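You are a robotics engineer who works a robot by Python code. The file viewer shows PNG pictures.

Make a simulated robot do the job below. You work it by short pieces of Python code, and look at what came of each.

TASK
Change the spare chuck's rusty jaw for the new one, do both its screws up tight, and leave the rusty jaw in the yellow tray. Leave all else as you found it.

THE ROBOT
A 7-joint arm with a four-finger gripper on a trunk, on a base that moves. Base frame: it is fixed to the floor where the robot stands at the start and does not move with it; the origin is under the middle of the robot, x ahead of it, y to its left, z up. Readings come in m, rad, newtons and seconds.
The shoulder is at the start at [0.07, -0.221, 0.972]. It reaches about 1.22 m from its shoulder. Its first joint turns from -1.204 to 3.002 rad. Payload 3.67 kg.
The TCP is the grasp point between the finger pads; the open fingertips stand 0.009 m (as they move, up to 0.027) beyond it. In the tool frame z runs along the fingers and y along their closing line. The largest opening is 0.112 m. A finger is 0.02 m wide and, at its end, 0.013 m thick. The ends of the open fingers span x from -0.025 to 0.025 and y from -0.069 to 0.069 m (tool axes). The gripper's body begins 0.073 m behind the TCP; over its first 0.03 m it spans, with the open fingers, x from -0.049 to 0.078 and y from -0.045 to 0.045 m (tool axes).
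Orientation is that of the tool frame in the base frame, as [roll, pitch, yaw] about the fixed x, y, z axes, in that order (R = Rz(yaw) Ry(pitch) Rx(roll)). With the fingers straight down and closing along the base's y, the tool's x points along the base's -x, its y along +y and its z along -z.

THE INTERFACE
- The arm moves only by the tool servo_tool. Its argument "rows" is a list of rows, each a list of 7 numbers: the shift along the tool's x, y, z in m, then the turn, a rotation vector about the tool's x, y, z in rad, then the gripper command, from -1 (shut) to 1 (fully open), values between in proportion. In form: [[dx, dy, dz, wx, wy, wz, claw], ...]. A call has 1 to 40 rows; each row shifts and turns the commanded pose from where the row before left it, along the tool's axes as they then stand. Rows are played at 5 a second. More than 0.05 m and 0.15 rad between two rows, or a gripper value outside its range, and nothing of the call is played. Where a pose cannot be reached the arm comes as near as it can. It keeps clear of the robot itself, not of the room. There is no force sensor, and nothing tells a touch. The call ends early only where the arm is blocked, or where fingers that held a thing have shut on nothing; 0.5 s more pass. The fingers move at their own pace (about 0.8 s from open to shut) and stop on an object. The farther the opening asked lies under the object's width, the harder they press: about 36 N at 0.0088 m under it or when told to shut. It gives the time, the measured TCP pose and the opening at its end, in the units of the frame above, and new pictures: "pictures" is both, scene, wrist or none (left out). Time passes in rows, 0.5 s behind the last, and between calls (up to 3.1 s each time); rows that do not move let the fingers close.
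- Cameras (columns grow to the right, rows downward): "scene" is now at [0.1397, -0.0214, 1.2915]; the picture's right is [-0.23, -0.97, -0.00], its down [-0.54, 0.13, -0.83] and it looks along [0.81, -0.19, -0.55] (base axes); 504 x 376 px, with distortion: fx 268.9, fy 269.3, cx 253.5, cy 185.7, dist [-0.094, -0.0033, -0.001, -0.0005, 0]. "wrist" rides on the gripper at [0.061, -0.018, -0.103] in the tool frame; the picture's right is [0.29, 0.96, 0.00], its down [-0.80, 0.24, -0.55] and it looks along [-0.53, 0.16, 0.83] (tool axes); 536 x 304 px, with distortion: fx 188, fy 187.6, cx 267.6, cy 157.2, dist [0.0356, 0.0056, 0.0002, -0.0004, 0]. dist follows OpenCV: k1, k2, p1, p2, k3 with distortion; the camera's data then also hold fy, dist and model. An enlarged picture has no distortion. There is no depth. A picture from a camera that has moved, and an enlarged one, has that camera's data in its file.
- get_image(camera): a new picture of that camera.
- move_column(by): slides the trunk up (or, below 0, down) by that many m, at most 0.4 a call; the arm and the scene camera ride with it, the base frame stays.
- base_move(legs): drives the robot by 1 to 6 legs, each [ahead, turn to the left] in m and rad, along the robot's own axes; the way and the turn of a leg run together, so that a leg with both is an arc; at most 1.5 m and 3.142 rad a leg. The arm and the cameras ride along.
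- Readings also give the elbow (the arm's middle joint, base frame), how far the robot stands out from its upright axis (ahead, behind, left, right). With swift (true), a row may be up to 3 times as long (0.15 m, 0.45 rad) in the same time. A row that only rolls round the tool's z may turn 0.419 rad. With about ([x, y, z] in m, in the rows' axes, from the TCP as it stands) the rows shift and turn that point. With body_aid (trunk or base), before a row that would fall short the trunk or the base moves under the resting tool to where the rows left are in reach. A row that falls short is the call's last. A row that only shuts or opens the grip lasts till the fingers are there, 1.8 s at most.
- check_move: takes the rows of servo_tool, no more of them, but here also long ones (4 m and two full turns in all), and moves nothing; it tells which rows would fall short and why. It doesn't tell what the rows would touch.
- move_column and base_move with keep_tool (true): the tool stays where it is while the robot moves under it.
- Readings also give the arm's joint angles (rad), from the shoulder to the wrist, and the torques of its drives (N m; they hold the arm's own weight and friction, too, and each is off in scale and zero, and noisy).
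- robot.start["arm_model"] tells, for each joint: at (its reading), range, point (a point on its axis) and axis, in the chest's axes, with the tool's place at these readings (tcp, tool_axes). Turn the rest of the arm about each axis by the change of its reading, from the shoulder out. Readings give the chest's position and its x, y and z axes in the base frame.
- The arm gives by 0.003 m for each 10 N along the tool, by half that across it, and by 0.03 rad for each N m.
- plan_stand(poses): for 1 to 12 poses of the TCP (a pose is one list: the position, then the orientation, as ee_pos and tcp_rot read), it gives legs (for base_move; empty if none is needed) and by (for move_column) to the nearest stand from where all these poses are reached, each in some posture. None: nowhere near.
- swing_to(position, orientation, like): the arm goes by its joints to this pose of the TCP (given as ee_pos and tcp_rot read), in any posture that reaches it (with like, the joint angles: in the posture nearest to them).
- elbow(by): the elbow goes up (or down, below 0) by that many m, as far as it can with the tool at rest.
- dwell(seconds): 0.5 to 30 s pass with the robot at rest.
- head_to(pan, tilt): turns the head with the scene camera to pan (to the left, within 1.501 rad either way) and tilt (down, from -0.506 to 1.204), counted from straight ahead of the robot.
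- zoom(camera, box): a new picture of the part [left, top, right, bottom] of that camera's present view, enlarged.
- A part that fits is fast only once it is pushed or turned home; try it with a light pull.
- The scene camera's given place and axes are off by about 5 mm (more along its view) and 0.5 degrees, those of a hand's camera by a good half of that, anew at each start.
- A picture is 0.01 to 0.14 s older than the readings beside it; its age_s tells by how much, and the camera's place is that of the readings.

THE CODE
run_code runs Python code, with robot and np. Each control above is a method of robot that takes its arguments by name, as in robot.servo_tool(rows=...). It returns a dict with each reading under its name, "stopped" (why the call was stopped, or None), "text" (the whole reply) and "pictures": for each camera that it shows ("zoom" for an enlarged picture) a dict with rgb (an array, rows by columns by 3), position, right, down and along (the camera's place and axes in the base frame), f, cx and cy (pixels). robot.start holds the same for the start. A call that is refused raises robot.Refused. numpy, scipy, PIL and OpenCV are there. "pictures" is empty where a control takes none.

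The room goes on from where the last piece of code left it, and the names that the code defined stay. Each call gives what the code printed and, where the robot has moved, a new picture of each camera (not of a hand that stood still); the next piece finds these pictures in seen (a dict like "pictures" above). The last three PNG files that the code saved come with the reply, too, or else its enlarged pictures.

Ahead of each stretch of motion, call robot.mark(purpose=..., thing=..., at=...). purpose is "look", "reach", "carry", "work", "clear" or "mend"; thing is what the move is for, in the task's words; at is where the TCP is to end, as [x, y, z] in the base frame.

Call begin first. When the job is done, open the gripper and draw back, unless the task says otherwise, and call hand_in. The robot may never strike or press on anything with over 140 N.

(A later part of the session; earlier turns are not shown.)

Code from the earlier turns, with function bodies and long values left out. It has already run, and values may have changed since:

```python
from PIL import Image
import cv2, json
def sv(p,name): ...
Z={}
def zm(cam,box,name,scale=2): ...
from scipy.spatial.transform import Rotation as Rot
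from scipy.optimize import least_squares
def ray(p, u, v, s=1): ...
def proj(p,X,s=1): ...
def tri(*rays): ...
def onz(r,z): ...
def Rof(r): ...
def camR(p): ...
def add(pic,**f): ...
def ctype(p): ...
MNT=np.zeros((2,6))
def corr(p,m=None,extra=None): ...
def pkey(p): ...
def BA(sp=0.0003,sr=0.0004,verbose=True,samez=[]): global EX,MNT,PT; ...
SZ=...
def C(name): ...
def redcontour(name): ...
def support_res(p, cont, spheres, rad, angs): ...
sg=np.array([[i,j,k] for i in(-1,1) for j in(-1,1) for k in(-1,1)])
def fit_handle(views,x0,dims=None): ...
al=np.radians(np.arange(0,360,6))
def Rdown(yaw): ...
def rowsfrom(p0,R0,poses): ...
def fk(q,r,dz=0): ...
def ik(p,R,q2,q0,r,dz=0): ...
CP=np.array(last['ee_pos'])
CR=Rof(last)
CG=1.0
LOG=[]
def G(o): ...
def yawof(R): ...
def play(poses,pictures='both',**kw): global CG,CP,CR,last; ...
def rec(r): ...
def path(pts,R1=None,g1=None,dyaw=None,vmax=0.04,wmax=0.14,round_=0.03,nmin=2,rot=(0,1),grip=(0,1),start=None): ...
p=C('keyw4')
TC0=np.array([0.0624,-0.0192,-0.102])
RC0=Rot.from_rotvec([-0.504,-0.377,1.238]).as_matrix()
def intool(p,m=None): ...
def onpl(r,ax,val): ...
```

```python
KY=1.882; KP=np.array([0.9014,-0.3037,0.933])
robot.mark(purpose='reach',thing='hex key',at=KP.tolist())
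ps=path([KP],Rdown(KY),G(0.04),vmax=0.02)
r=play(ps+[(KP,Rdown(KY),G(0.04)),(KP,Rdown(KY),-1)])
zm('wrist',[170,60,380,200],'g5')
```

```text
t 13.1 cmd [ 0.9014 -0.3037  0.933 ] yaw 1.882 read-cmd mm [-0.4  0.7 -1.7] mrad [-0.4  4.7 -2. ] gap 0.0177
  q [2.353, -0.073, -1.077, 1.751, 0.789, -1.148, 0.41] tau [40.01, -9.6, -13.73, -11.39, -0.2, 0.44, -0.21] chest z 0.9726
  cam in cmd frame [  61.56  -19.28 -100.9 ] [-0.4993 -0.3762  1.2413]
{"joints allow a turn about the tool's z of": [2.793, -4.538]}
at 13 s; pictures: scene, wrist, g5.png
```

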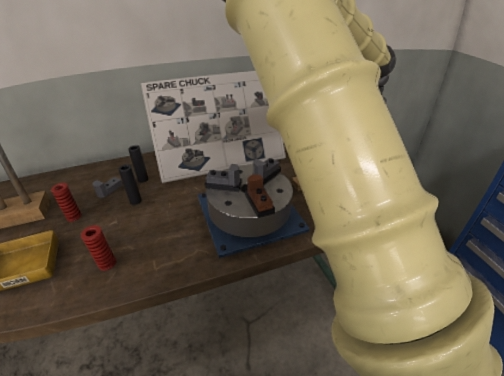

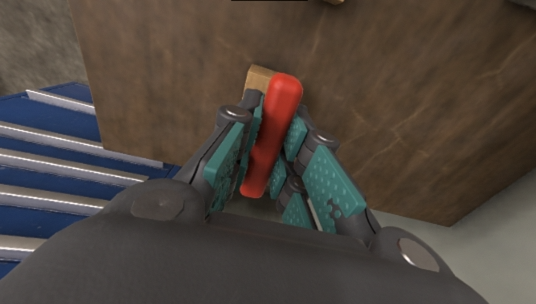

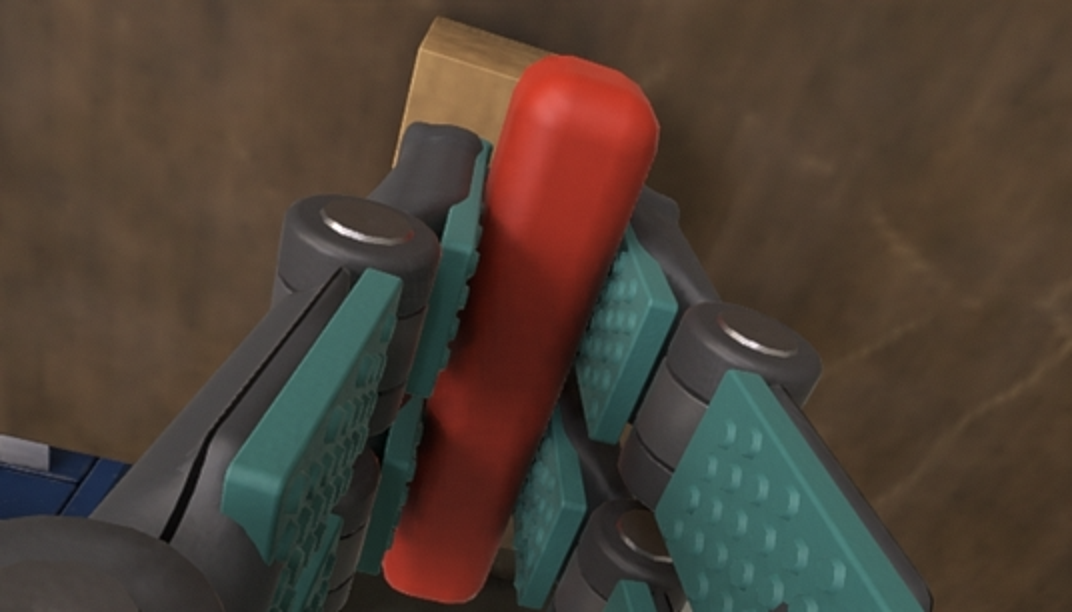

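```python
robot.mark(purpose='carry',thing='hex key',at=[0.9014,-0.3037,1.153])
r=robot.move_column(by=0.22); last=r; CP=CP+[0,0,0.22]; rec(r)
qa=np.array(r['joint angles'])
for q2 in (0.3,0.45):
    qb,c=ik(np.array([0.672,-0.01,1.11]),Rdown(1.3),q2,np.array([2.87,0.4,0.07,2.3,-0.6,-0.7,2.5]),r); print(qb,c)
    print(np.array([fk(qa+(qb-qa)*t,r)[0] for t in np.linspace(0,1,7)]))
```

```text
t 16.4 cmd [ 0.9014 -0.3037  1.153 ] yaw 1.882 read-cmd mm [-0.4  0.  -3. ] mrad [-1.4  4.4 -2. ] gap 0.0177
  q [2.351, -0.075, -1.077, 1.752, 0.791, -1.147, 0.408] tau [40.77, -11.56, -14.36, -12.06, -0.24, 0.22, -0.12] chest z 1.193
[ 2.9647  0.3     0.0281  2.3166 -0.4741 -0.7054  2.6303] 1.9132100402783193e-24
[[ 0.9018 -0.3028  1.151 ]
 [ 0.8508 -0.2755  1.1031]
 [ 0.8054 -0.2328  1.0727]
 [ 0.7666 -0.1817  1.0597]
 [ 0.7336 -0.1262  1.0626]
 [ 0.7036 -0.0685  1.0798]
 [ 0.672  -0.01    1.11  ]]
[ 2.9534  0.45    0.1127  2.3166 -0.6759 -0.7934  2.8289] 1.7872739995166493e-26
[[ 0.9018 -0.3028  1.151 ]
 [ 0.8422 -0.2791  1.0927]
 [ 0.7907 -0.2371  1.057 ]
 [ 0.7496 -0.1859  1.0427]
 [ 0.7188 -0.1301  1.0474]
 [ 0.6951 -0.0711  1.0698]
 [ 0.672  -0.01    1.11  ]]
at 16 s; pictures: scene, wrist
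```

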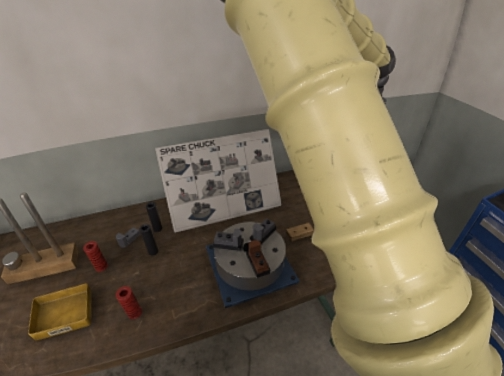

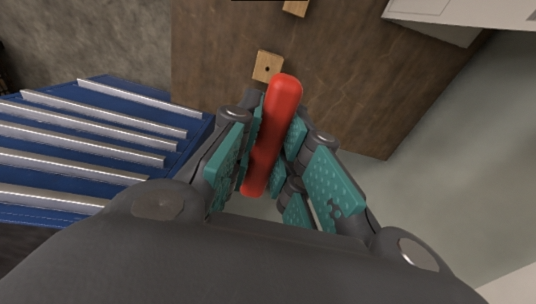

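```python
zm('scene',[208,220,292,283],'jaw6');zm('wrist',[215,0,365,85],'keyw6');zm('scene',[95,195,179,258],'nj6')
ps=path([[0.672,-0.01,1.10]],Rdown(1.2))
print(robot.check_move(rows=rowsfrom(CP,CR,ps))['text'])
```

```text
every row is in reach
at 16 s; pictures: scene, wrist, jaw6.png, keyw6.png, nj6.png
```

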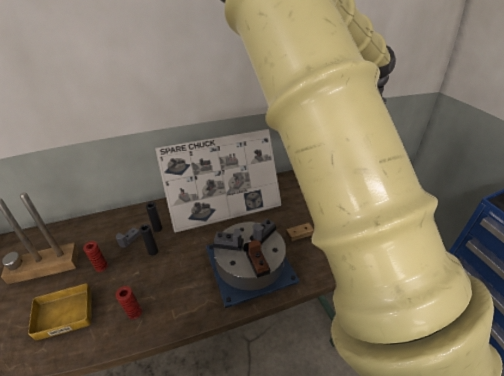

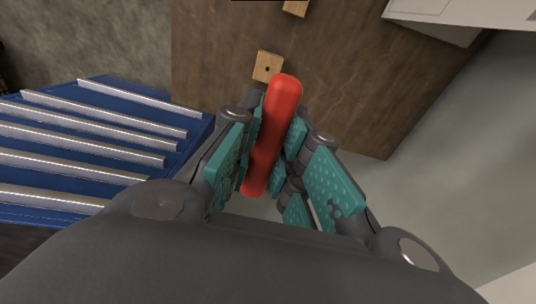

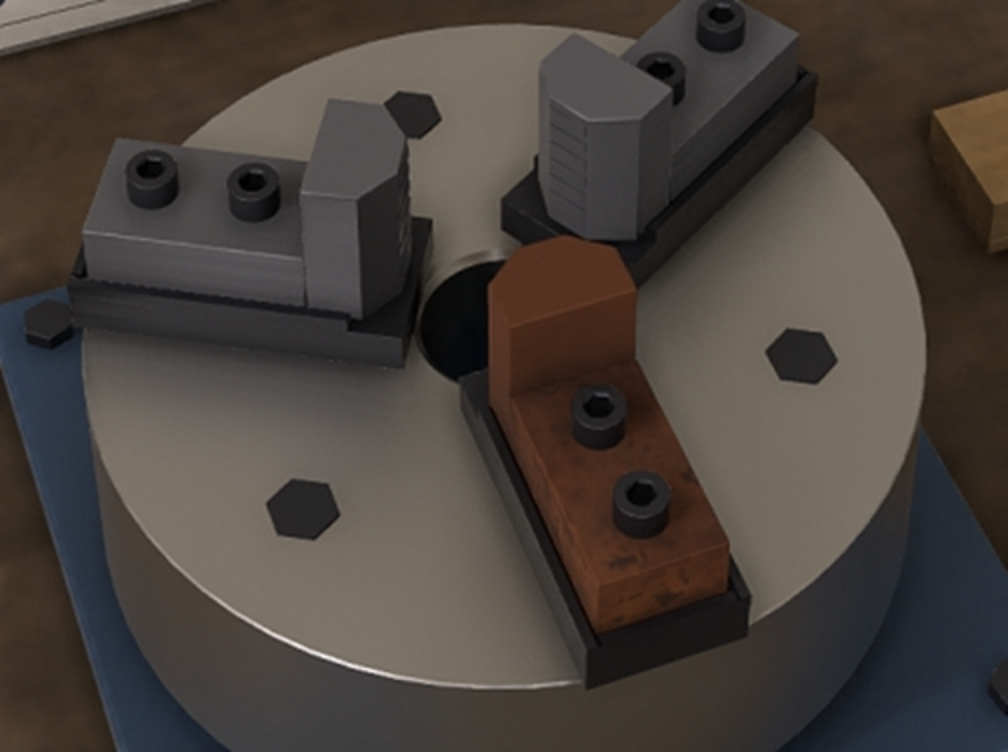

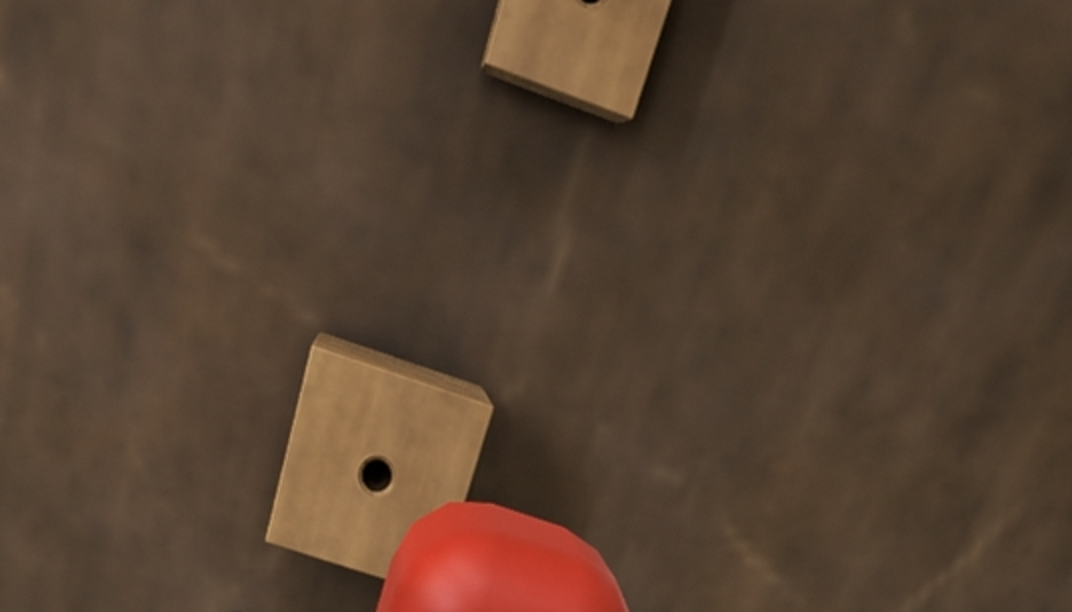

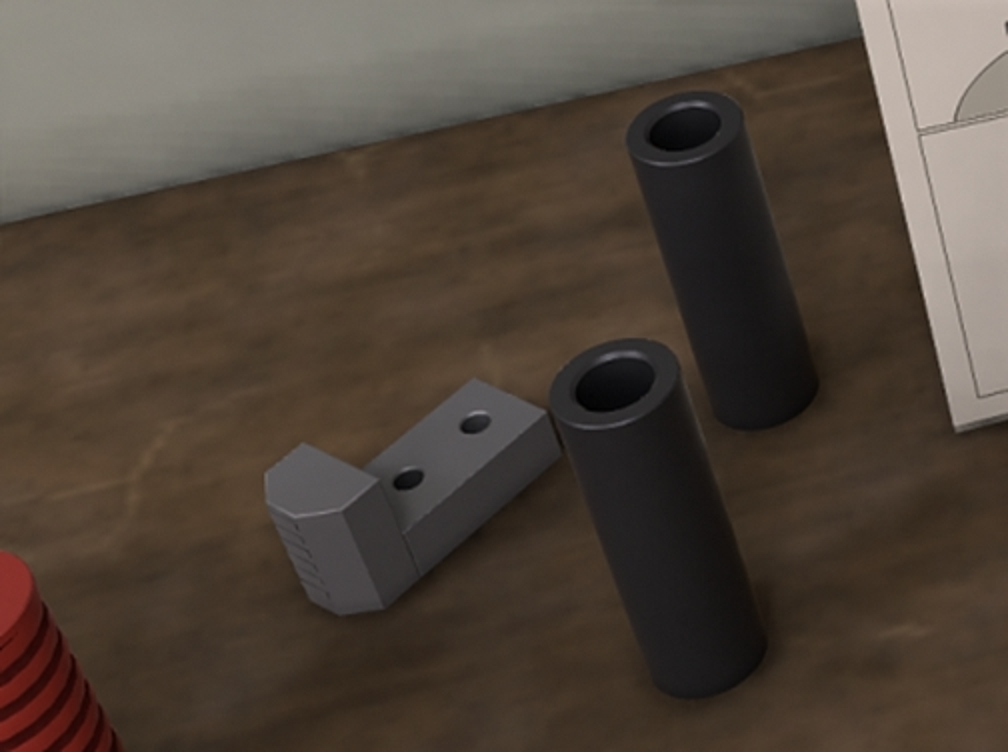

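```python
add('jaw6',Bo=(721,15),Bt=(799,38),Bs=(670,152),pR=(801,355),pL=(303,508),so=(641,493),si=(599,404),r1=(596,584),r2=(729,545),r3=(510,324),r4=(637,290),Ai=(252,182),Ao=(151,169),At=(302,193),Bn=(673,92))
add('keyw6',kh=(376,474),c1=(312,344),c2=(265,540),c3=(494,406),s2=(482,65),s3=(634,118))
add('nj6',n1=(548,412),n2=(476,379),nho=(475,422),nhi=(408,478),n3=(379,480),n4=(343,512),n5=(303,444),n6=(385,607))
BA(sp=0.0005,sr=0.001,samez=SZ)
def rect(p,c,half=0.01,n=400,img=None,gain=1):
    # view from above of the plane z=c[2]: up is +x, left is +y
    a=np.linspace(half,-half,n); X,Y=np.meshgrid(a,a,indexing='ij')
    uv=proj(p,np.stack([X.ravel()+c[0],Y.ravel()+c[1],np.full(n*n,c[2])],1)).astype(np.float32)
    o=cv2.remap((p['rgb'] if img is None else img).astype(np.float32),uv[:,0].reshape(n,n),uv[:,1].reshape(n,n),cv2.INTER_CUBIC)
    return np.clip(o*gain,0,255).astype(np.uint8)
def zavg(cam,X,name,n=3,w=None):
    p=robot.get_image(camera=cam)['pictures'][cam]; u,v=proj(corr(p),X)[0]
    H,W=p['rgb'].shape[:2]; w=W/6 if w is None else w; h=w*H/W
    l=int(np.clip(u-w/2,0,W-w)); t=int(np.clip(v-h/2,0,H-h)); box=[l,t,l+int(w),t+int(h)]
    ps=[robot.zoom(camera=cam,box=box)['pictures']['zoom'] for _ in range(n)]
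    q=dict(ps[0]); q['rgb']=np.mean([a['rgb'] for a in ps],0).round().astype(np.uint8); Z[name]=q
    im=Image.fromarray(q['rgb']); im.resize((W*2,H*2),Image.BICUBIC).save(name+'.png'); return q
zavg('scene',(PT['so']+PT['si'])/2,'s6',w=30)
Image.fromarray(np.vstack([np.hstack([rect(C(n),PT[k],gain=3) for k in('so','si')]) for n in ('s6','jaw3')])).save('r.png')
```

```text
cost 94.18815170530533 n 274
[[ 0.0754 -0.5364  6.9101  9.7488 -3.5669 -4.8185]
 [ 1.8597  2.0854  6.0353  3.7774  0.0296  2.531 ]]
[[1.0575 2.5269 2.0845 1.4164 1.433  1.5206]
 [1.0414 1.6837 2.6385 2.396  2.3689 1.8939]]
ch1 rms 1.53 max 4.9 r3 [-0.07  0.18  0.02  0.66  0.09  0.46]
chw0b rms 0.57 max 1.3 Bn [-0.52 -0.31 -0.16 -0.41  0.92  0.16]
chw3 rms 0.52 max 1.0 Bt [ 0.53  0.46  0.26  0.17 -1.18 -0.14]
jaw0 rms 0.64 max 2.1 Bo [ 0.14  0.07 -0.06 -0.39  0.52 -0.56]
jaw3 rms 0.69 max 2.6 Bn [-0.3  -0.2  -0.03  0.14 -0.09 -0.03]
jaw6 rms 1.00 max 3.2 Bs [ 0.14 -0.09  0.07 -0.24 -0.23  0.21]
key0 rms 0.85 max 2.0 c4 [ 0.14  0.07 -0.06 -0.39  0.52 -0.56]
key3 rms 0.62 max 1.3 s2 [-0.3  -0.2  -0.03  0.14 -0.09 -0.03]
keyw0 rms 0.50 max 1.1 c2 [-0.52 -0.31 -0.16 -0.41  0.92  0.16]
keyw3 rms 0.58 max 1.1 b2 [ 0.53  0.46  0.26  0.17 -1.18 -0.14]
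keyw4 rms 0.50 max 0.9 c3 [-0.17 -1.16  0.06 -0.81  0.21 -0.22]
keyw6 rms 1.31 max 3.6 s2 [ 0.24  0.89 -0.14  1.51 -0.34  0.06]
nj1 rms 0.83 max 1.7 n4 [-0.07  0.18  0.02  0.66  0.09  0.46]
nj3 rms 0.57 max 1.5 n6 [-0.3  -0.2  -0.03  0.14 -0.09 -0.03]
nj6 rms 0.41 max 1.3 n5 [ 0.14 -0.09  0.07 -0.24 -0.23  0.21]
Ai [0.7693 0.0792 0.9205] [1.3 0.9 3. ]
Ao [0.7748 0.1046 0.9205] [1.3 1.  3. ]
At [0.7507 0.066  0.9361] [1.3 0.9 3. ]
Bn [ 0.7799 -0.0256  0.9361] [1.1 0.9 2.9]
Bo [ 0.8218 -0.0426  0.9206] [1.1 0.9 3. ]
Bs [ 0.7807 -0.0259  0.9123] [1.1 0.9 2.9]
Bt [ 0.8212 -0.0632  0.9124] [1.  0.9 2.9]
b1 [ 0.8697 -0.2876  0.7973] [0.7 0.7 3. ]
b2 [ 0.8846 -0.3344  0.7976] [0.7 0.7 3. ]
c1 [ 0.8697 -0.2876  0.8463] [0.7 0.7 3. ]
c2 [ 0.8846 -0.3346  0.8462] [0.7 0.7 3. ]
c3 [ 0.9167 -0.2724  0.8463] [0.7 0.8 3. ]
c4 [ 0.9317 -0.3197  0.8463] [0.7 0.7 3. ]
hL [ 0.8701 -0.1433  0.8179] [1.  0.8 3. ]
hR [ 0.8838 -0.185   0.8179] [1.  0.8 3. ]
kh [ 0.9007 -0.3036  0.8462] [0.7 0.7 3. ]
n1 [0.901  0.4043 0.8165] [2.1 1.7 3.1]
n2 [0.9167 0.4312 0.8165] [2.2 1.8 3.1]
n3 [0.8517 0.4326 0.8409] [2.1 1.8 3.1]
n4 [0.84   0.439  0.8409] [2.1 1.8 3.1]
n5 [0.8676 0.4597 0.8409] [2.2 1.8 3.1]
n6 [0.8413 0.4398 0.7975] [1.9 1.7 3. ]
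nhi [0.8753 0.4388 0.8165] [2.1 1.8 3.1]
nho [0.8979 0.4257 0.8165] [2.2 1.8 3.1]
pL [0.7003 0.0677 0.8819] [1.2 0.9 2.9]
pR [ 0.7403 -0.0562  0.8818] [1.  0.8 2.9]
r1 [0.6536 0.0007 0.9124] [1.1 0.8 2.9]
r2 [ 0.6628 -0.0294  0.9125] [1.1 0.8 2.9]
r3 [0.7076 0.0179 0.936 ] [1.2 0.9 3. ]
r4 [ 0.7169 -0.012   0.9362] [1.2 0.8 3. ]
s1 [ 0.845  -0.1279  0.8179] [1.  0.8 3. ]
s2 [ 0.8724 -0.2131  0.8178] [0.9 0.8 3. ]
s3 [ 0.9102 -0.2008  0.8178] [0.9 0.8 3. ]
s4 [ 0.8825 -0.1156  0.8179] [1.1 0.9 3. ]
si [ 0.6963 -0.002   0.9204] [1.1 0.8 3. ]
so [ 0.6714 -0.01    0.9205] [1.1 0.8 3. ]
at 16 s; pictures: s6.png, r.png
```

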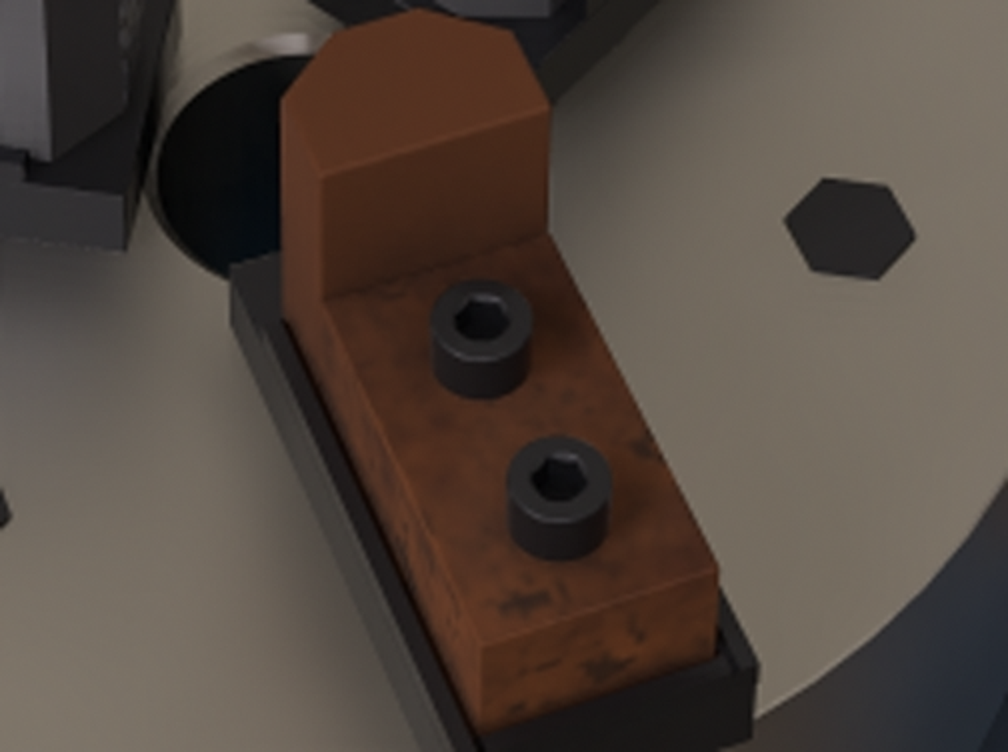

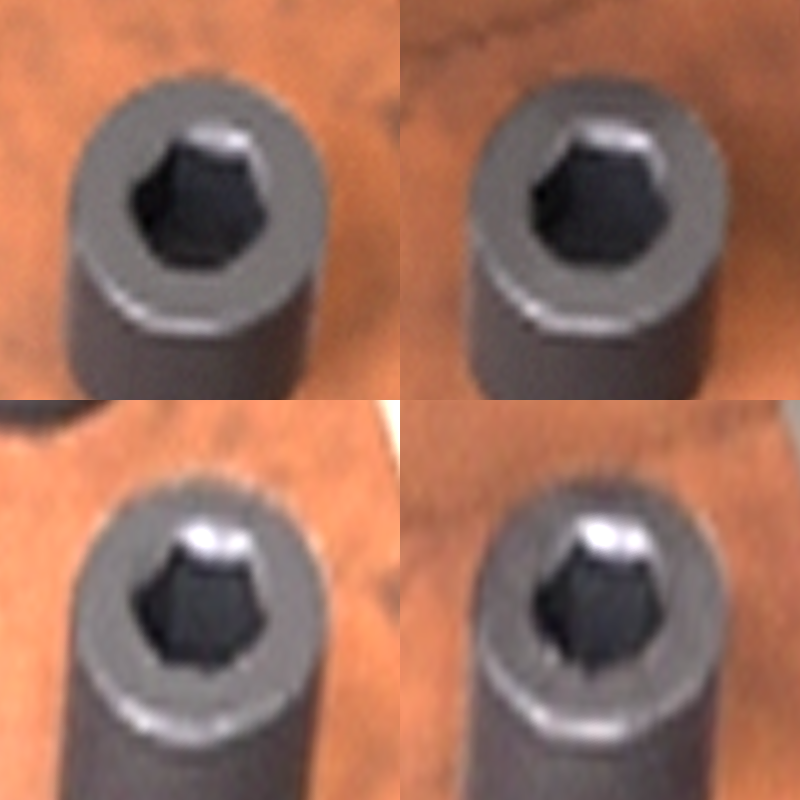

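```python
def crop(name,box,s=4,gain=4):
    im=Z[name]['rgb'][box[1]//2:box[3]//2,box[0]//2:box[2]//2].astype(np.float32)*gain
    return np.clip(cv2.resize(im,None,fx=s,fy=s,interpolation=cv2.INTER_CUBIC),0,255).astype(np.uint8)
Image.fromarray(np.hstack([crop('keyw3',[380,210,520,450],6,5),crop('key3',[700,180,830,420],6,4),crop('key0',[710,180,790,420],6,4)])).save('r.png')
for n in('keyw3','key3','key0'):
    p=C(n); d=p['position']-PT['kh']; az=np.arctan2(d[1],d[0]); t=np.array([-np.sin(az),np.cos(az),0])
    s=np.arange(-0.005,0.0051,0.0004); prof=0
    for z in np.linspace(0.86,0.89,40):
        uv=proj(p,np.r_[PT['kh'][:2],z]+s[:,None]*t).astype(np.float32); prof=prof+cv2.remap(p['rgb'][...,0].astype(np.float32),uv[:,:1],uv[:,1:],cv2.INTER_LINEAR).ravel()/40
    print(n,np.degrees(az),np.round(prof))
```

```text
keyw3 -141.3106218064004 [109. 109. 109. 108.  85.  52.  44.  45.  45.  43.  33.  30.  30.  31.  31.  31.  32.  32.  36.  42.  44.  66.  97. 101. 100.  99.]
key3 153.31547106233572 [81. 82. 83. 76. 56. 36. 29. 29. 29. 30. 33. 36. 37. 37. 36. 36. 36. 36. 37. 39. 49. 66. 77. 79. 79. 78.]
key0 159.6001335111747 [71. 72. 71. 62. 47. 35. 30. 30. 31. 32. 33. 34. 34. 34. 33. 33. 33. 33. 32. 33. 42. 59. 74. 80. 79. 78.]
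at 16 s; pictures: r.png
```

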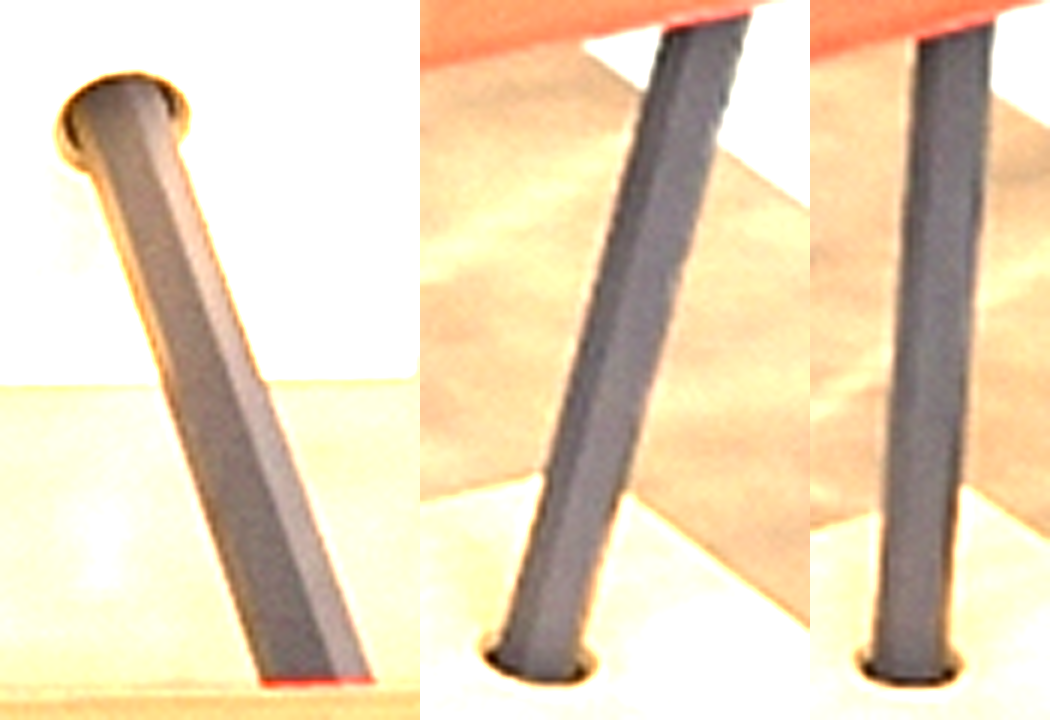

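```python
robot.mark(purpose='carry',thing='hex key to the outer screw',at=[0.6714,-0.010,1.05])
r=play(path([[0.6714,-0.010,1.135],[0.6714,-0.010,1.10]],Rdown(1.88)))
```

```text
STOPPED clock: 18.6
ee_pos: [0.783, -0.1539, 1.1405]
tcp_rot: [-3.139, 0.007, 1.879]
finger_gap: 0.0001
joint angles: [2.644, -0.25, -0.744, 2.096, 0.644, -0.918, 0.66]
joint torques: [30.49, 0.0, -9.98, -12.52, -0.22, 0.51, -0.15]
elbow: [0.4383, 0.0574, 1.6264]
joints allow a turn about the tool's z of: [0.0, -4.538]
trunk travel left (down, up): [-0.641, 0.199]
robot x, y, heading: [0.0879, 0.0203, 0.439]
stands out: [0.62, 0.28, 0.3, 0.52]
chest position: [0.0855, 0.0204, 1.1926]
chest axes: [[0.9041, 0.4274, 0.0006], [-0.4274, 0.9041, -0.0006], [-0.0008, 0.0003, 1.0]]
head pan, tilt: [-0.497, 0.651]
stopped in row 7: the held thing left the tool; the commanded pose is now the measured one
t 18.6 cmd [ 0.6714 -0.01    1.1   ] yaw 1.880 read-cmd mm [ 111.6 -143.9   40.5] mrad [-7.5  0.3 -1. ] gap 0.0001
  q [2.644, -0.25, -0.744, 2.096, 0.644, -0.918, 0.66] tau [30.49, 0.0, -9.98, -12.52, -0.22, 0.51, -0.15] chest z 1.1926
  cam in cmd frame [-109.15   42.29 -143.  ] [-0.5075 -0.3816  1.2403]
{"joints allow a turn about the tool's z of": [0.0, -4.538], 'stopped in row 7': 'the held thing left the tool; the commanded pose is now the measured one'}
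at 19 s; pictures: scene, wrist
```

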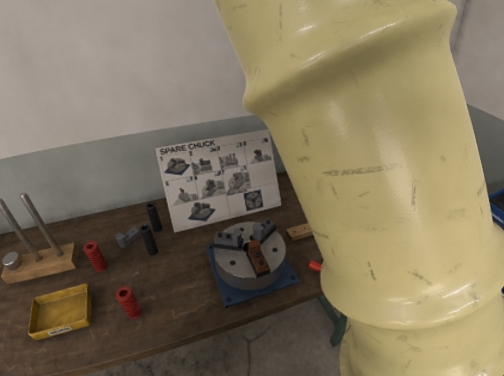

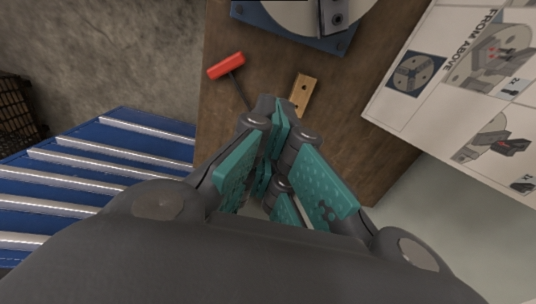

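```python
print([p[2] for p in path([[0.6714,-0.010,1.135],[0.6714,-0.010,1.10]],Rdown(1.88),start=(LOG[-2]['CP'],LOG[-2]['CR'],CG))])
CP=np.array(last['ee_pos']);CR=Rof(last)
zm('wrist',[180,35,330,120],'fall7');zm('wrist',[220,0,380,90],'chw7');zm('scene',[250,215,334,278],'sc7')
```

```text
[-1.0, -1.0, -1.0, -1.0, -1.0, -1.0, -1.0, -1.0, -1.0, -1.0, -1.0, -1.0, -1.0]
at 19 s; pictures: fall7.png, chw7.png, sc7.png
```

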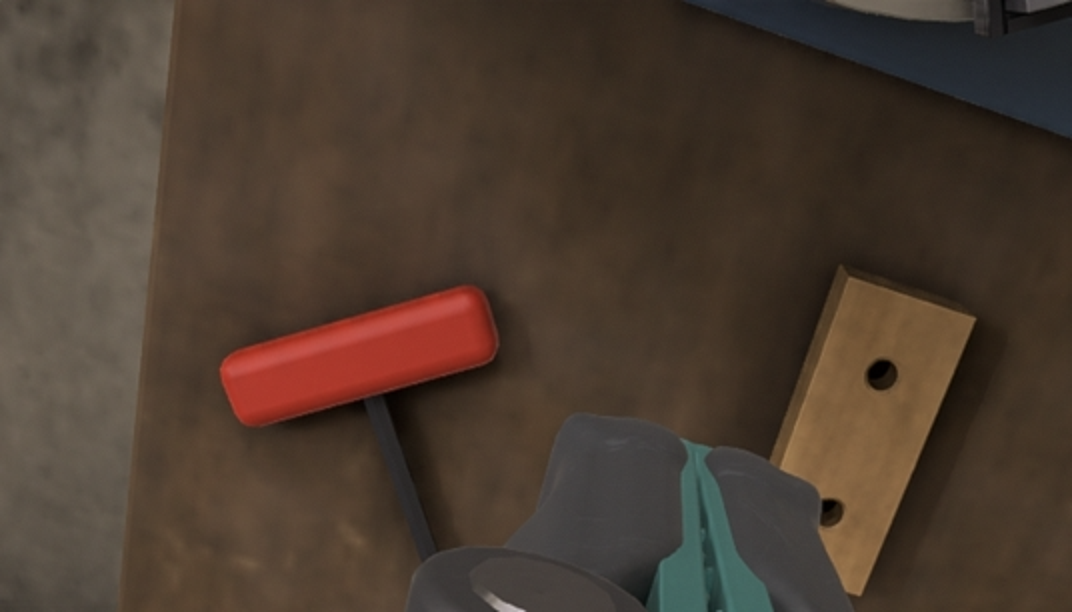

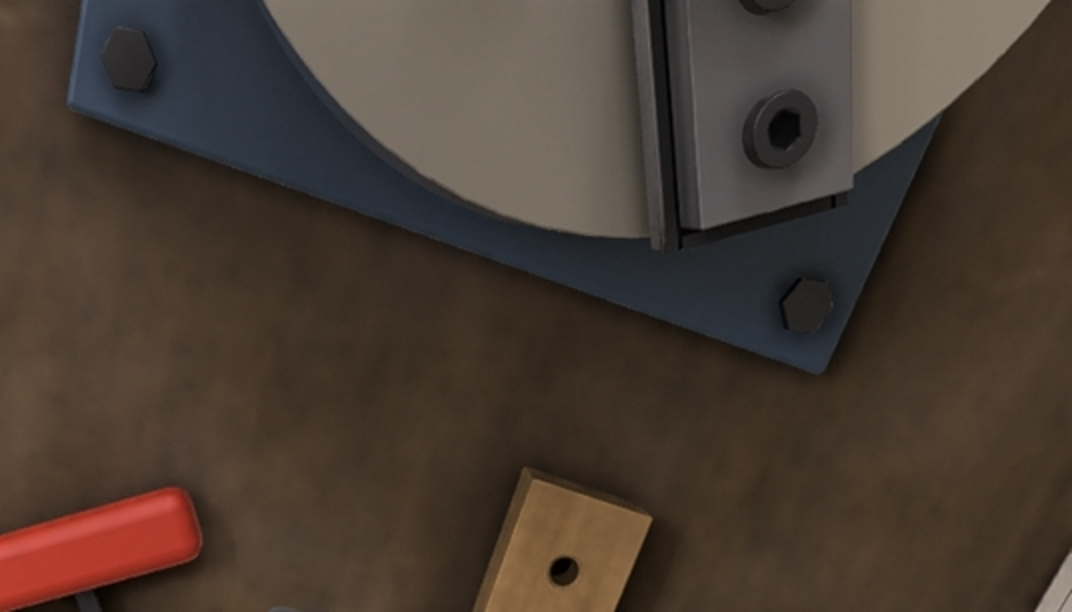

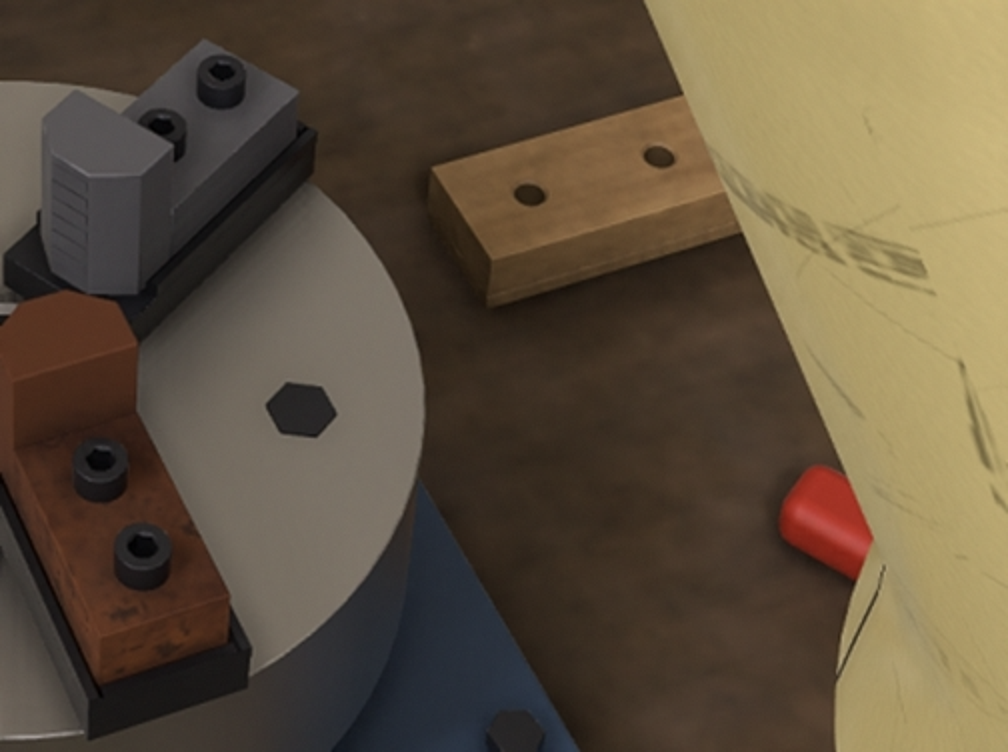

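```python
add('fall7',hL=(881,373),hR=(829,512),s1=(849,276),s4=(977,318),s3=(862,596))
add('chw7',Bo=(786,128),Bt=(701,229))
add('sc7',Bo=(222,72),Bt=(298,92),pR=(301,409),so=(143,544),si=(100,458),r2=(229,596),r4=(138,343),hL=(529,194),hR=(659,156),s1=(493,260),s4=(432,168),Bn=(173,147))
BA(sp=0.0005,sr=0.001,samez=SZ,verbose=False); print(MNT*1000)
for k in('b1','kh','hL','hR','so','si'): print(k,PT[k])
TZ=PT['b1'][2]
p=C('fall7'); cont=redcontour('fall7'); HD=np.array([0.085,0.0178,0.0218]); HR=0.0059
def res(x):
    R=Rot.from_euler('xyz',[np.pi/2,0,x[3]]).as_matrix(); return support_res(p,cont,x[:3]+(sg*(HD/2-HR))@R.T,HR,al)/0.0002
s=least_squares(res,[0.72,-0.2,0.806,0.7],x_scale=1e-3); print(s.x,s.fun.std())
s=least_squares(lambda x:res(np.r_[x[:2],TZ+0.009,x[2]]),[0.72,-0.2,0.7],x_scale=1e-3); print(s.x,s.fun.std())
a=onz(ray(p,374,399,2),TZ+0.009);b=onz(ray(p,427,553,2),TZ+0.007);print(a,b,np.arctan2(*(b-a)[1::-1]))
# did the handle creep in the fingers during the lift?
for n in('g5','keyw6'):
    c=redcontour(n); q=Z[n]; c=((c+0.5)/2-0.5-[q['cx'],q['cy']])/q['f']; print(n,c[:,1].min(),(c[:,0]+c[:,1]).min())
```

```text
[[ 0.0979 -0.3274  6.4578 10.032  -3.3023 -5.2197]
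 [ 0.9678  2.1855  6.0496  4.1701  2.871   1.4178]]
b1 [ 0.8693 -0.2877  0.798 ]
kh [ 0.9002 -0.3036  0.8468]
hL [ 0.8692 -0.1432  0.8187]
hR [ 0.8831 -0.1851  0.8186]
so [ 0.6706 -0.0101  0.9211]
si [ 0.6955 -0.0021  0.921 ]
[ 0.7372 -0.2304  0.8091  0.8537] 0.8821195894532688
[ 0.7371 -0.231   0.8534] 0.7826642868871441
[ 0.7471 -0.2395  0.807 ] [ 0.7857 -0.2743  0.805 ] -0.7340158627930072
g5 -0.4483551040154814 -0.4056603773584906
keyw6 -0.4489780914571387 -0.4053815615350684
at 19 s; pictures: none, as the robot has not moved
```

```python
def Rhor(a): 
    z=np.array([np.cos(a),np.sin(a),0]);y=np.array([0,0,-1.]);return np.stack([np.cross(y,z),y,z],1)
qa=np.array(last['joint angles'])
for q2 in (0.6,0.8,1.0):
    qb,c=ik(np.array([0.737,-0.231,0.98]),Rdown(0.853),q2,np.array([2.6,0.6,-0.2,2.2,-0.8,-0.6,2.5]),last); print('hover',qb,round(c,6),fk(qb,last)[2][3])
    print(np.array([np.r_[fk(qa+(qb-qa)*t,last)[0],fk(qa+(qb-qa)*t,last)[1][:,2]] for t in np.linspace(0,1,5)]))
    qc,c=ik(np.array([0.737,-0.231,0.826]),Rdown(0.853),q2,qb,last); print('grasp',qc,round(c,6),fk(qc,last)[2][3])
    qc,c=ik(np.array([0.737,-0.231,0.826]),Rdown(0.853+np.pi),q2,qb-[0,0,0,0,0,0,3.14],last); print('grasp flipped',qc,round(c,6),fk(qc,last)[2][3])
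    for a in (0.3,0.8,1.3,1.88):
        qd,c=ik(np.array([0.88,-0.31,0.93]),Rhor(a),q2,np.array([2.0,0.8,-0.2,2.0,-1.5,1.0,2.5]),last); print('  ins',a,qd,round(c,6),fk(qd,last)[2][3])
        qd,c=ik(np.array([0.88,-0.31,0.93]),Rhor(a)@np.diag([-1,-1,1]),q2,np.array([2.0,0.8,-0.2,2.0,-1.5,1.0,0]),last); print('  insF',a,qd,round(c,6),fk(qd,last)[2][3])
```

```text
hover [ 2.8983  0.6    -0.4134  2.245  -0.8555 -0.566   2.904 ] 0.0 [ 0.4944 -0.3686  1.5938]
[[ 0.7812 -0.1534  1.141   0.0022 -0.008  -1.    ]
 [ 0.7432 -0.2147  1.0986 -0.1424 -0.0672 -0.9875]
 [ 0.7223 -0.2505  1.0559 -0.1878 -0.1045 -0.9766]
 [ 0.7215 -0.2571  1.0138 -0.1326 -0.0931 -0.9868]
 [ 0.737  -0.231   0.98    0.     -0.     -1.    ]]
grasp [ 2.4778  0.5589 -0.3846  2.197  -0.9315 -0.1953  3.002 ] 9e-06 [ 0.6312 -0.2837  1.5141]
grasp flipped [ 2.4973  0.6    -0.369   2.197  -1.069  -0.2351 -0.0199] 0.0 [ 0.6266 -0.3048  1.5102]
  ins 0.3 [ 2.4045  2.2729  0.5674  2.1328 -0.4402  0.2573  3.002 ] 0.014023 [ 0.2442 -0.6026  0.9349]
  insF 0.3 [ 2.1564  0.6    -0.6106  2.1323 -0.6583  1.7662  1.7032] 0.0 [ 0.7052 -0.2749  1.3992]
  ins 0.8 [ 0.8485  1.7981  1.5716  1.916   1.165  -0.7385  1.799 ] 0.007181 [ 0.4077 -0.6413  1.2472]
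  insF 0.8 [ 2.0715  0.6    -0.7233  1.9167 -1.1397  1.8906  1.8127] 0.0 [ 0.7184 -0.2716  1.369 ]
  ins 1.3 [ 0.9403  1.696   1.5721  1.6383  0.4553 -1.0662  2.4068] 0.00601 [ 0.4446 -0.6301  1.2103]
  insF 1.3 [ 2.004   0.6393 -0.7136  1.6392 -1.5755  2.0071  1.8516] 8e-06 [ 0.725  -0.2861  1.3377]
  ins 1.88 [ 2.0238  0.8212 -0.428   1.3082  0.9135 -2.0071  1.9545] 0.000245 [ 0.7023 -0.3649  1.3139]
  insF 1.88 [ 2.0235  0.8211 -0.4283  1.3083 -2.228   2.0071  1.9539] 0.000245 [ 0.7023 -0.3649  1.3138]
hover [ 2.9399  0.6787 -0.3893  2.2449 -0.9725 -0.6387  3.002 ] 7.4e-05 [ 0.4885 -0.4063  1.5746]
[[ 0.7812 -0.1534  1.141   0.0022 -0.008  -1.    ]
 [ 0.7376 -0.2169  1.0984 -0.1664 -0.0578 -0.9844]
 [ 0.7143 -0.2537  1.0554 -0.222  -0.0959 -0.9703]
 [ 0.7154 -0.2599  1.0126 -0.1588 -0.0906 -0.9831]
 [ 0.737  -0.231   0.98   -0.0002  0.0002 -1.    ]]
grasp [ 2.4783  0.56   -0.3844  2.1968 -0.9322 -0.1963  3.002 ] 0.00029 [ 0.6311 -0.2843  1.514 ]
grasp flipped [ 2.588   0.8    -0.3002  2.197  -1.3829 -0.4501  0.2085] 0.0 [ 0.6008 -0.4012  1.4767]
  ins 0.3 [ 2.4048  2.2733  0.5673  2.1327 -0.4406  0.257   3.002 ] 0.010877 [ 0.2441 -0.6025  0.9347]
  insF 0.3 [ 2.3307  0.8    -0.5695  2.1323 -0.8018  1.5938  1.5103] 0.0 [ 0.6555 -0.3823  1.4111]
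  ins 0.8 [ 0.8485  1.7982  1.5716  1.9161  1.165  -0.7384  1.7991] 0.004985 [ 0.4077 -0.6413  1.2473]
  insF 0.8 [ 2.2866  0.8    -0.6593  1.9167 -1.3331  1.6279  1.7201] 0.0 [ 0.6623 -0.3811  1.399 ]
  ins 1.3 [ 0.9403  1.6961  1.5722  1.6384  0.4553 -1.0661  2.4068] 0.004017 [ 0.4445 -0.6302  1.2103]
  insF 1.3 [ 2.1711  0.8    -0.6173  1.6392 -1.7585  1.7887  1.8738] 0.0 [ 0.6829 -0.3705  1.3651]
  ins 1.88 [ 2.0238  0.8216 -0.4275  1.3079  0.9132 -2.0071  1.9548] 2e-06 [ 0.7022 -0.3651  1.3138]
  insF 1.88 [ 2.0235  0.8216 -0.4278  1.3081 -2.2284  2.0071  1.9542] 2e-06 [ 0.7022 -0.3651  1.3138]
hover [ 2.9405  0.6799 -0.3892  2.2446 -0.9731 -0.6398  3.002 ] 0.000515 [ 0.4884 -0.4068  1.5743]
[[ 0.7812 -0.1534  1.141   0.0022 -0.008  -1.    ]
 [ 0.7376 -0.2169  1.0984 -0.1666 -0.0575 -0.9843]
 [ 0.7143 -0.2538  1.0554 -0.2224 -0.0954 -0.9703]
 [ 0.7153 -0.2599  1.0127 -0.1593 -0.0901 -0.9831]
 [ 0.7371 -0.2311  0.98   -0.0004  0.0005 -1.    ]]
grasp [ 2.4789  0.5611 -0.3841  2.1965 -0.9328 -0.1974  3.002 ] 0.000968 [ 0.631  -0.2848  1.514 ]
grasp flipped [ 2.6779  1.     -0.2459  2.197  -1.5207 -0.6712  0.2581] 0.0 [ 0.5712 -0.4836  1.4223]
  ins 0.3 [ 2.4051  2.2738  0.5672  2.1326 -0.4409  0.2567  3.002 ] 0.00813 [ 0.244  -0.6024  0.9345]
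  insF 0.3 [ 2.5382  1.     -0.5806  2.1323 -0.9103  1.401   1.3432] 0.0 [ 0.5928 -0.4801  1.3937]
  ins 0.8 [ 0.8485  1.7983  1.5717  1.9162  1.165  -0.7383  1.7991] 0.003188 [ 0.4076 -0.6413  1.2473]
  insF 0.8 [ 2.5335  1.     -0.6562  1.9167 -1.5008  1.361   1.6787] 0.0 [ 0.592  -0.4818  1.3922]
  ins 1.3 [ 0.9403  1.6962  1.5721  1.6386  0.4553 -1.066   2.4068] 0.002425 [ 0.4445 -0.6302  1.2103]
  insF 1.3 [ 2.3801  1.     -0.5399  1.6391 -1.9738  1.5435  1.9486] 0.0 [ 0.6202 -0.4664  1.3638]
  ins 1.88 [ 2.1253  1.     -0.2448  1.3079  0.7145 -1.8588  2.1043] 0.0 [ 0.6592 -0.4421  1.3074]
  insF 1.88 [ 2.1251  1.     -0.2451  1.308  -2.4271  1.8588  2.1037] 0.0 [ 0.6592 -0.4421  1.3074]
at 19 s; pictures: none, as the robot has not moved
```

```python
FY=0.853+np.pi; H=np.array([0.7371,-0.2308,0.807])
qb,c=ik(np.array([H[0],H[1],0.95]),Rdown(FY),0.8,np.array([2.8,0.8,-0.3,2.2,-1.3,-0.7,0.1]),last); print(qb,c)
def eul(R): return [float(v) for v in Rot.from_matrix(R).as_euler('xyz')]
def swing(p,R,q):
    global CP,CR,last
    r=robot.swing_to(position=[float(v) for v in p],orientation=eul(R),like=[float(v) for v in q]); last=r
    if r['stopped']: print(r['text'])
    CP=np.array(p,float);CR=R; rec(r); return r
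robot.mark(purpose='mend',thing='fallen hex key',at=[H[0],H[1],0.828])
r=swing([H[0],H[1],0.95],Rdown(FY),qb)
if not r['stopped']:
    r=play(path([[H[0],H[1],0.875]],g1=G(0.046),vmax=0.025))
    zm('wrist',[110,40,350,176],'fall8'); zavg('scene',H+[0.02,-0.02,0.03],'sc8',n=1,w=110)
```

```text
[ 2.9299  0.8    -0.3564  2.2439 -1.154  -0.6925  0.002 ] 8.505676967855159e-28
t 23.5 cmd [ 0.7371 -0.2308  0.95  ] yaw -2.289 read-cmd mm [-0.2  0.2  0.3] mrad [-1.8 -0.5 -1.4] gap 0.0001
  q [2.904, 0.745, -0.368, 2.251, -1.105, -0.635, -0.028] tau [20.89, -29.28, 7.2, -6.35, -0.04, 0.29, -0.11] chest z 1.1933
t 25.1 cmd [ 0.7371 -0.2308  0.875 ] yaw -2.289 read-cmd mm [-0.8 -0.8  0.3] mrad [0.1 4.7 1.6] gap 0.0463
  q [2.693, 0.723, -0.353, 2.229, -1.194, -0.459, 0.056] tau [24.48, -25.18, 4.71, -3.61, -0.38, 0.4, -0.14] chest z 1.1936
  cam in cmd frame [  62.86  -18.78 -103.8 ] [-0.5041 -0.3702  1.2408]
{"joints allow a turn about the tool's z of": [5.236, -3.142]}
at 25 s; pictures: scene, wrist, fall8.png, sc8.png
```

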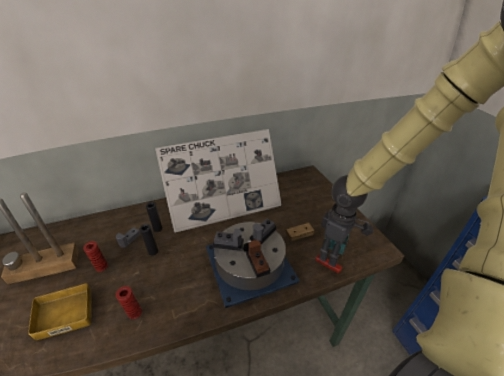

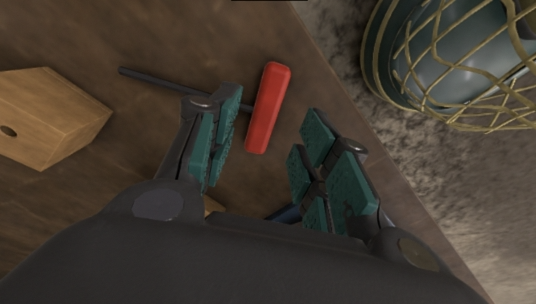

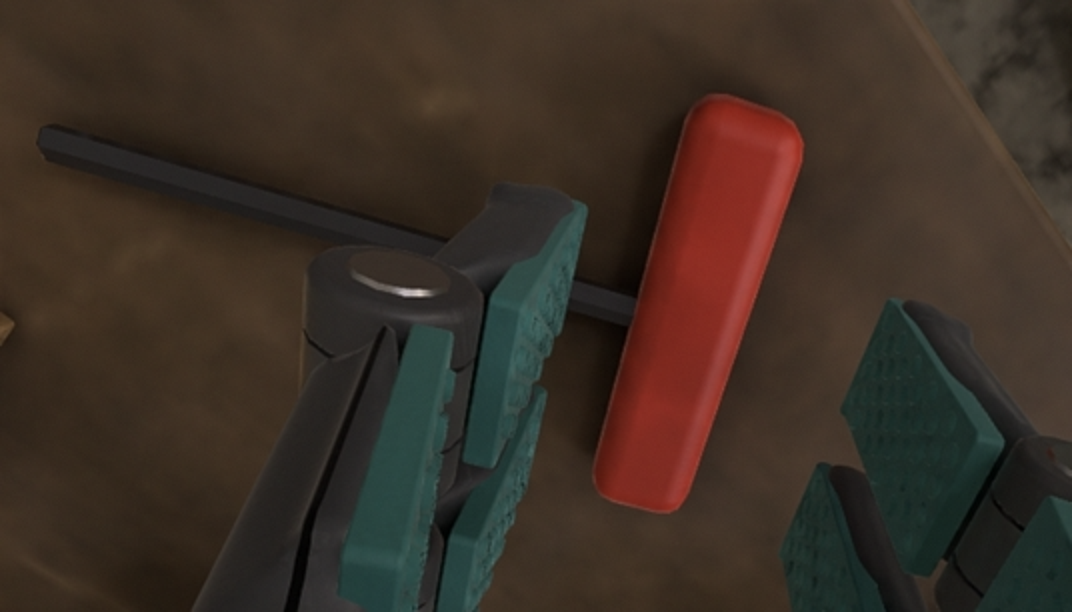

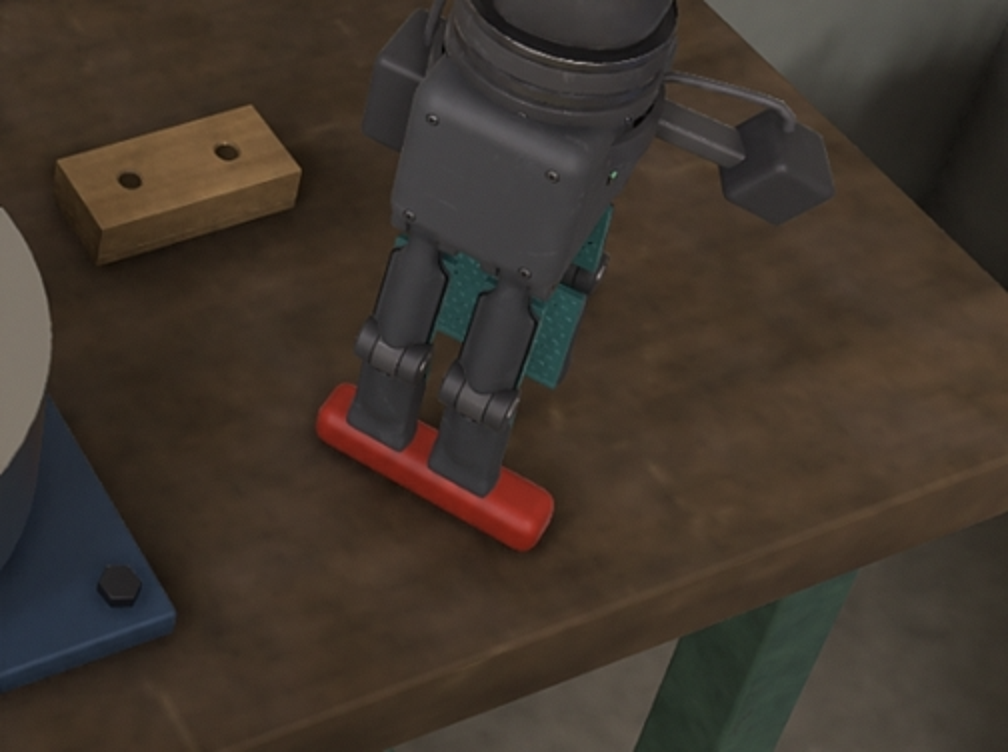

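```python
zm('wrist',[0,60,200,174],'blk8');zm('wrist',[270,100,385,165],'f1b');zm('wrist',[260,140,375,205],'f2b')
print(proj(C('blk8'),[PT[k] for k in('c1','c2','c3','c4','b1','b2','kh')],2))
p=C('fall8'); cont=redcontour('fall8')
s=least_squares(res,[0.737,-0.23,0.806,0.85],x_scale=1e-3); print(s.x,s.fun.std())
print(onz(ray(p,40,143,2),TZ+0.0035),onz(ray(p,40,143,2),TZ+0.009),onz(ray(p,634,310,2),TZ+0.009))
print('fan',ray(corr(seen['wrist']),460,60),ray(corr(seen['wrist']),535,120))
```

```text
[[ 333.0803  399.3775]
 [-122.9905  120.1638]
 [ 218.9624  592.7179]
 [-198.5785  376.6973]
 [ 569.0848  276.1951]
 [ 257.2353   54.3574]
 [  70.9581  388.3221]]
[ 0.7376 -0.2297  0.8055  0.849 ] 0.5983811766108077
[ 0.8333 -0.3104  0.8015] [ 0.8294 -0.3096  0.807 ] [ 0.7459 -0.2376  0.807 ]
fan (array([ 0.7111, -0.2854,  0.975 ]), array([-0.5666,  0.3568, -0.7427])) (array([ 0.7111, -0.2854,  0.975 ]), array([-0.627 ,  0.544 , -0.5576]))
at 25 s; pictures: blk8.png, f1b.png, f2b.png
```

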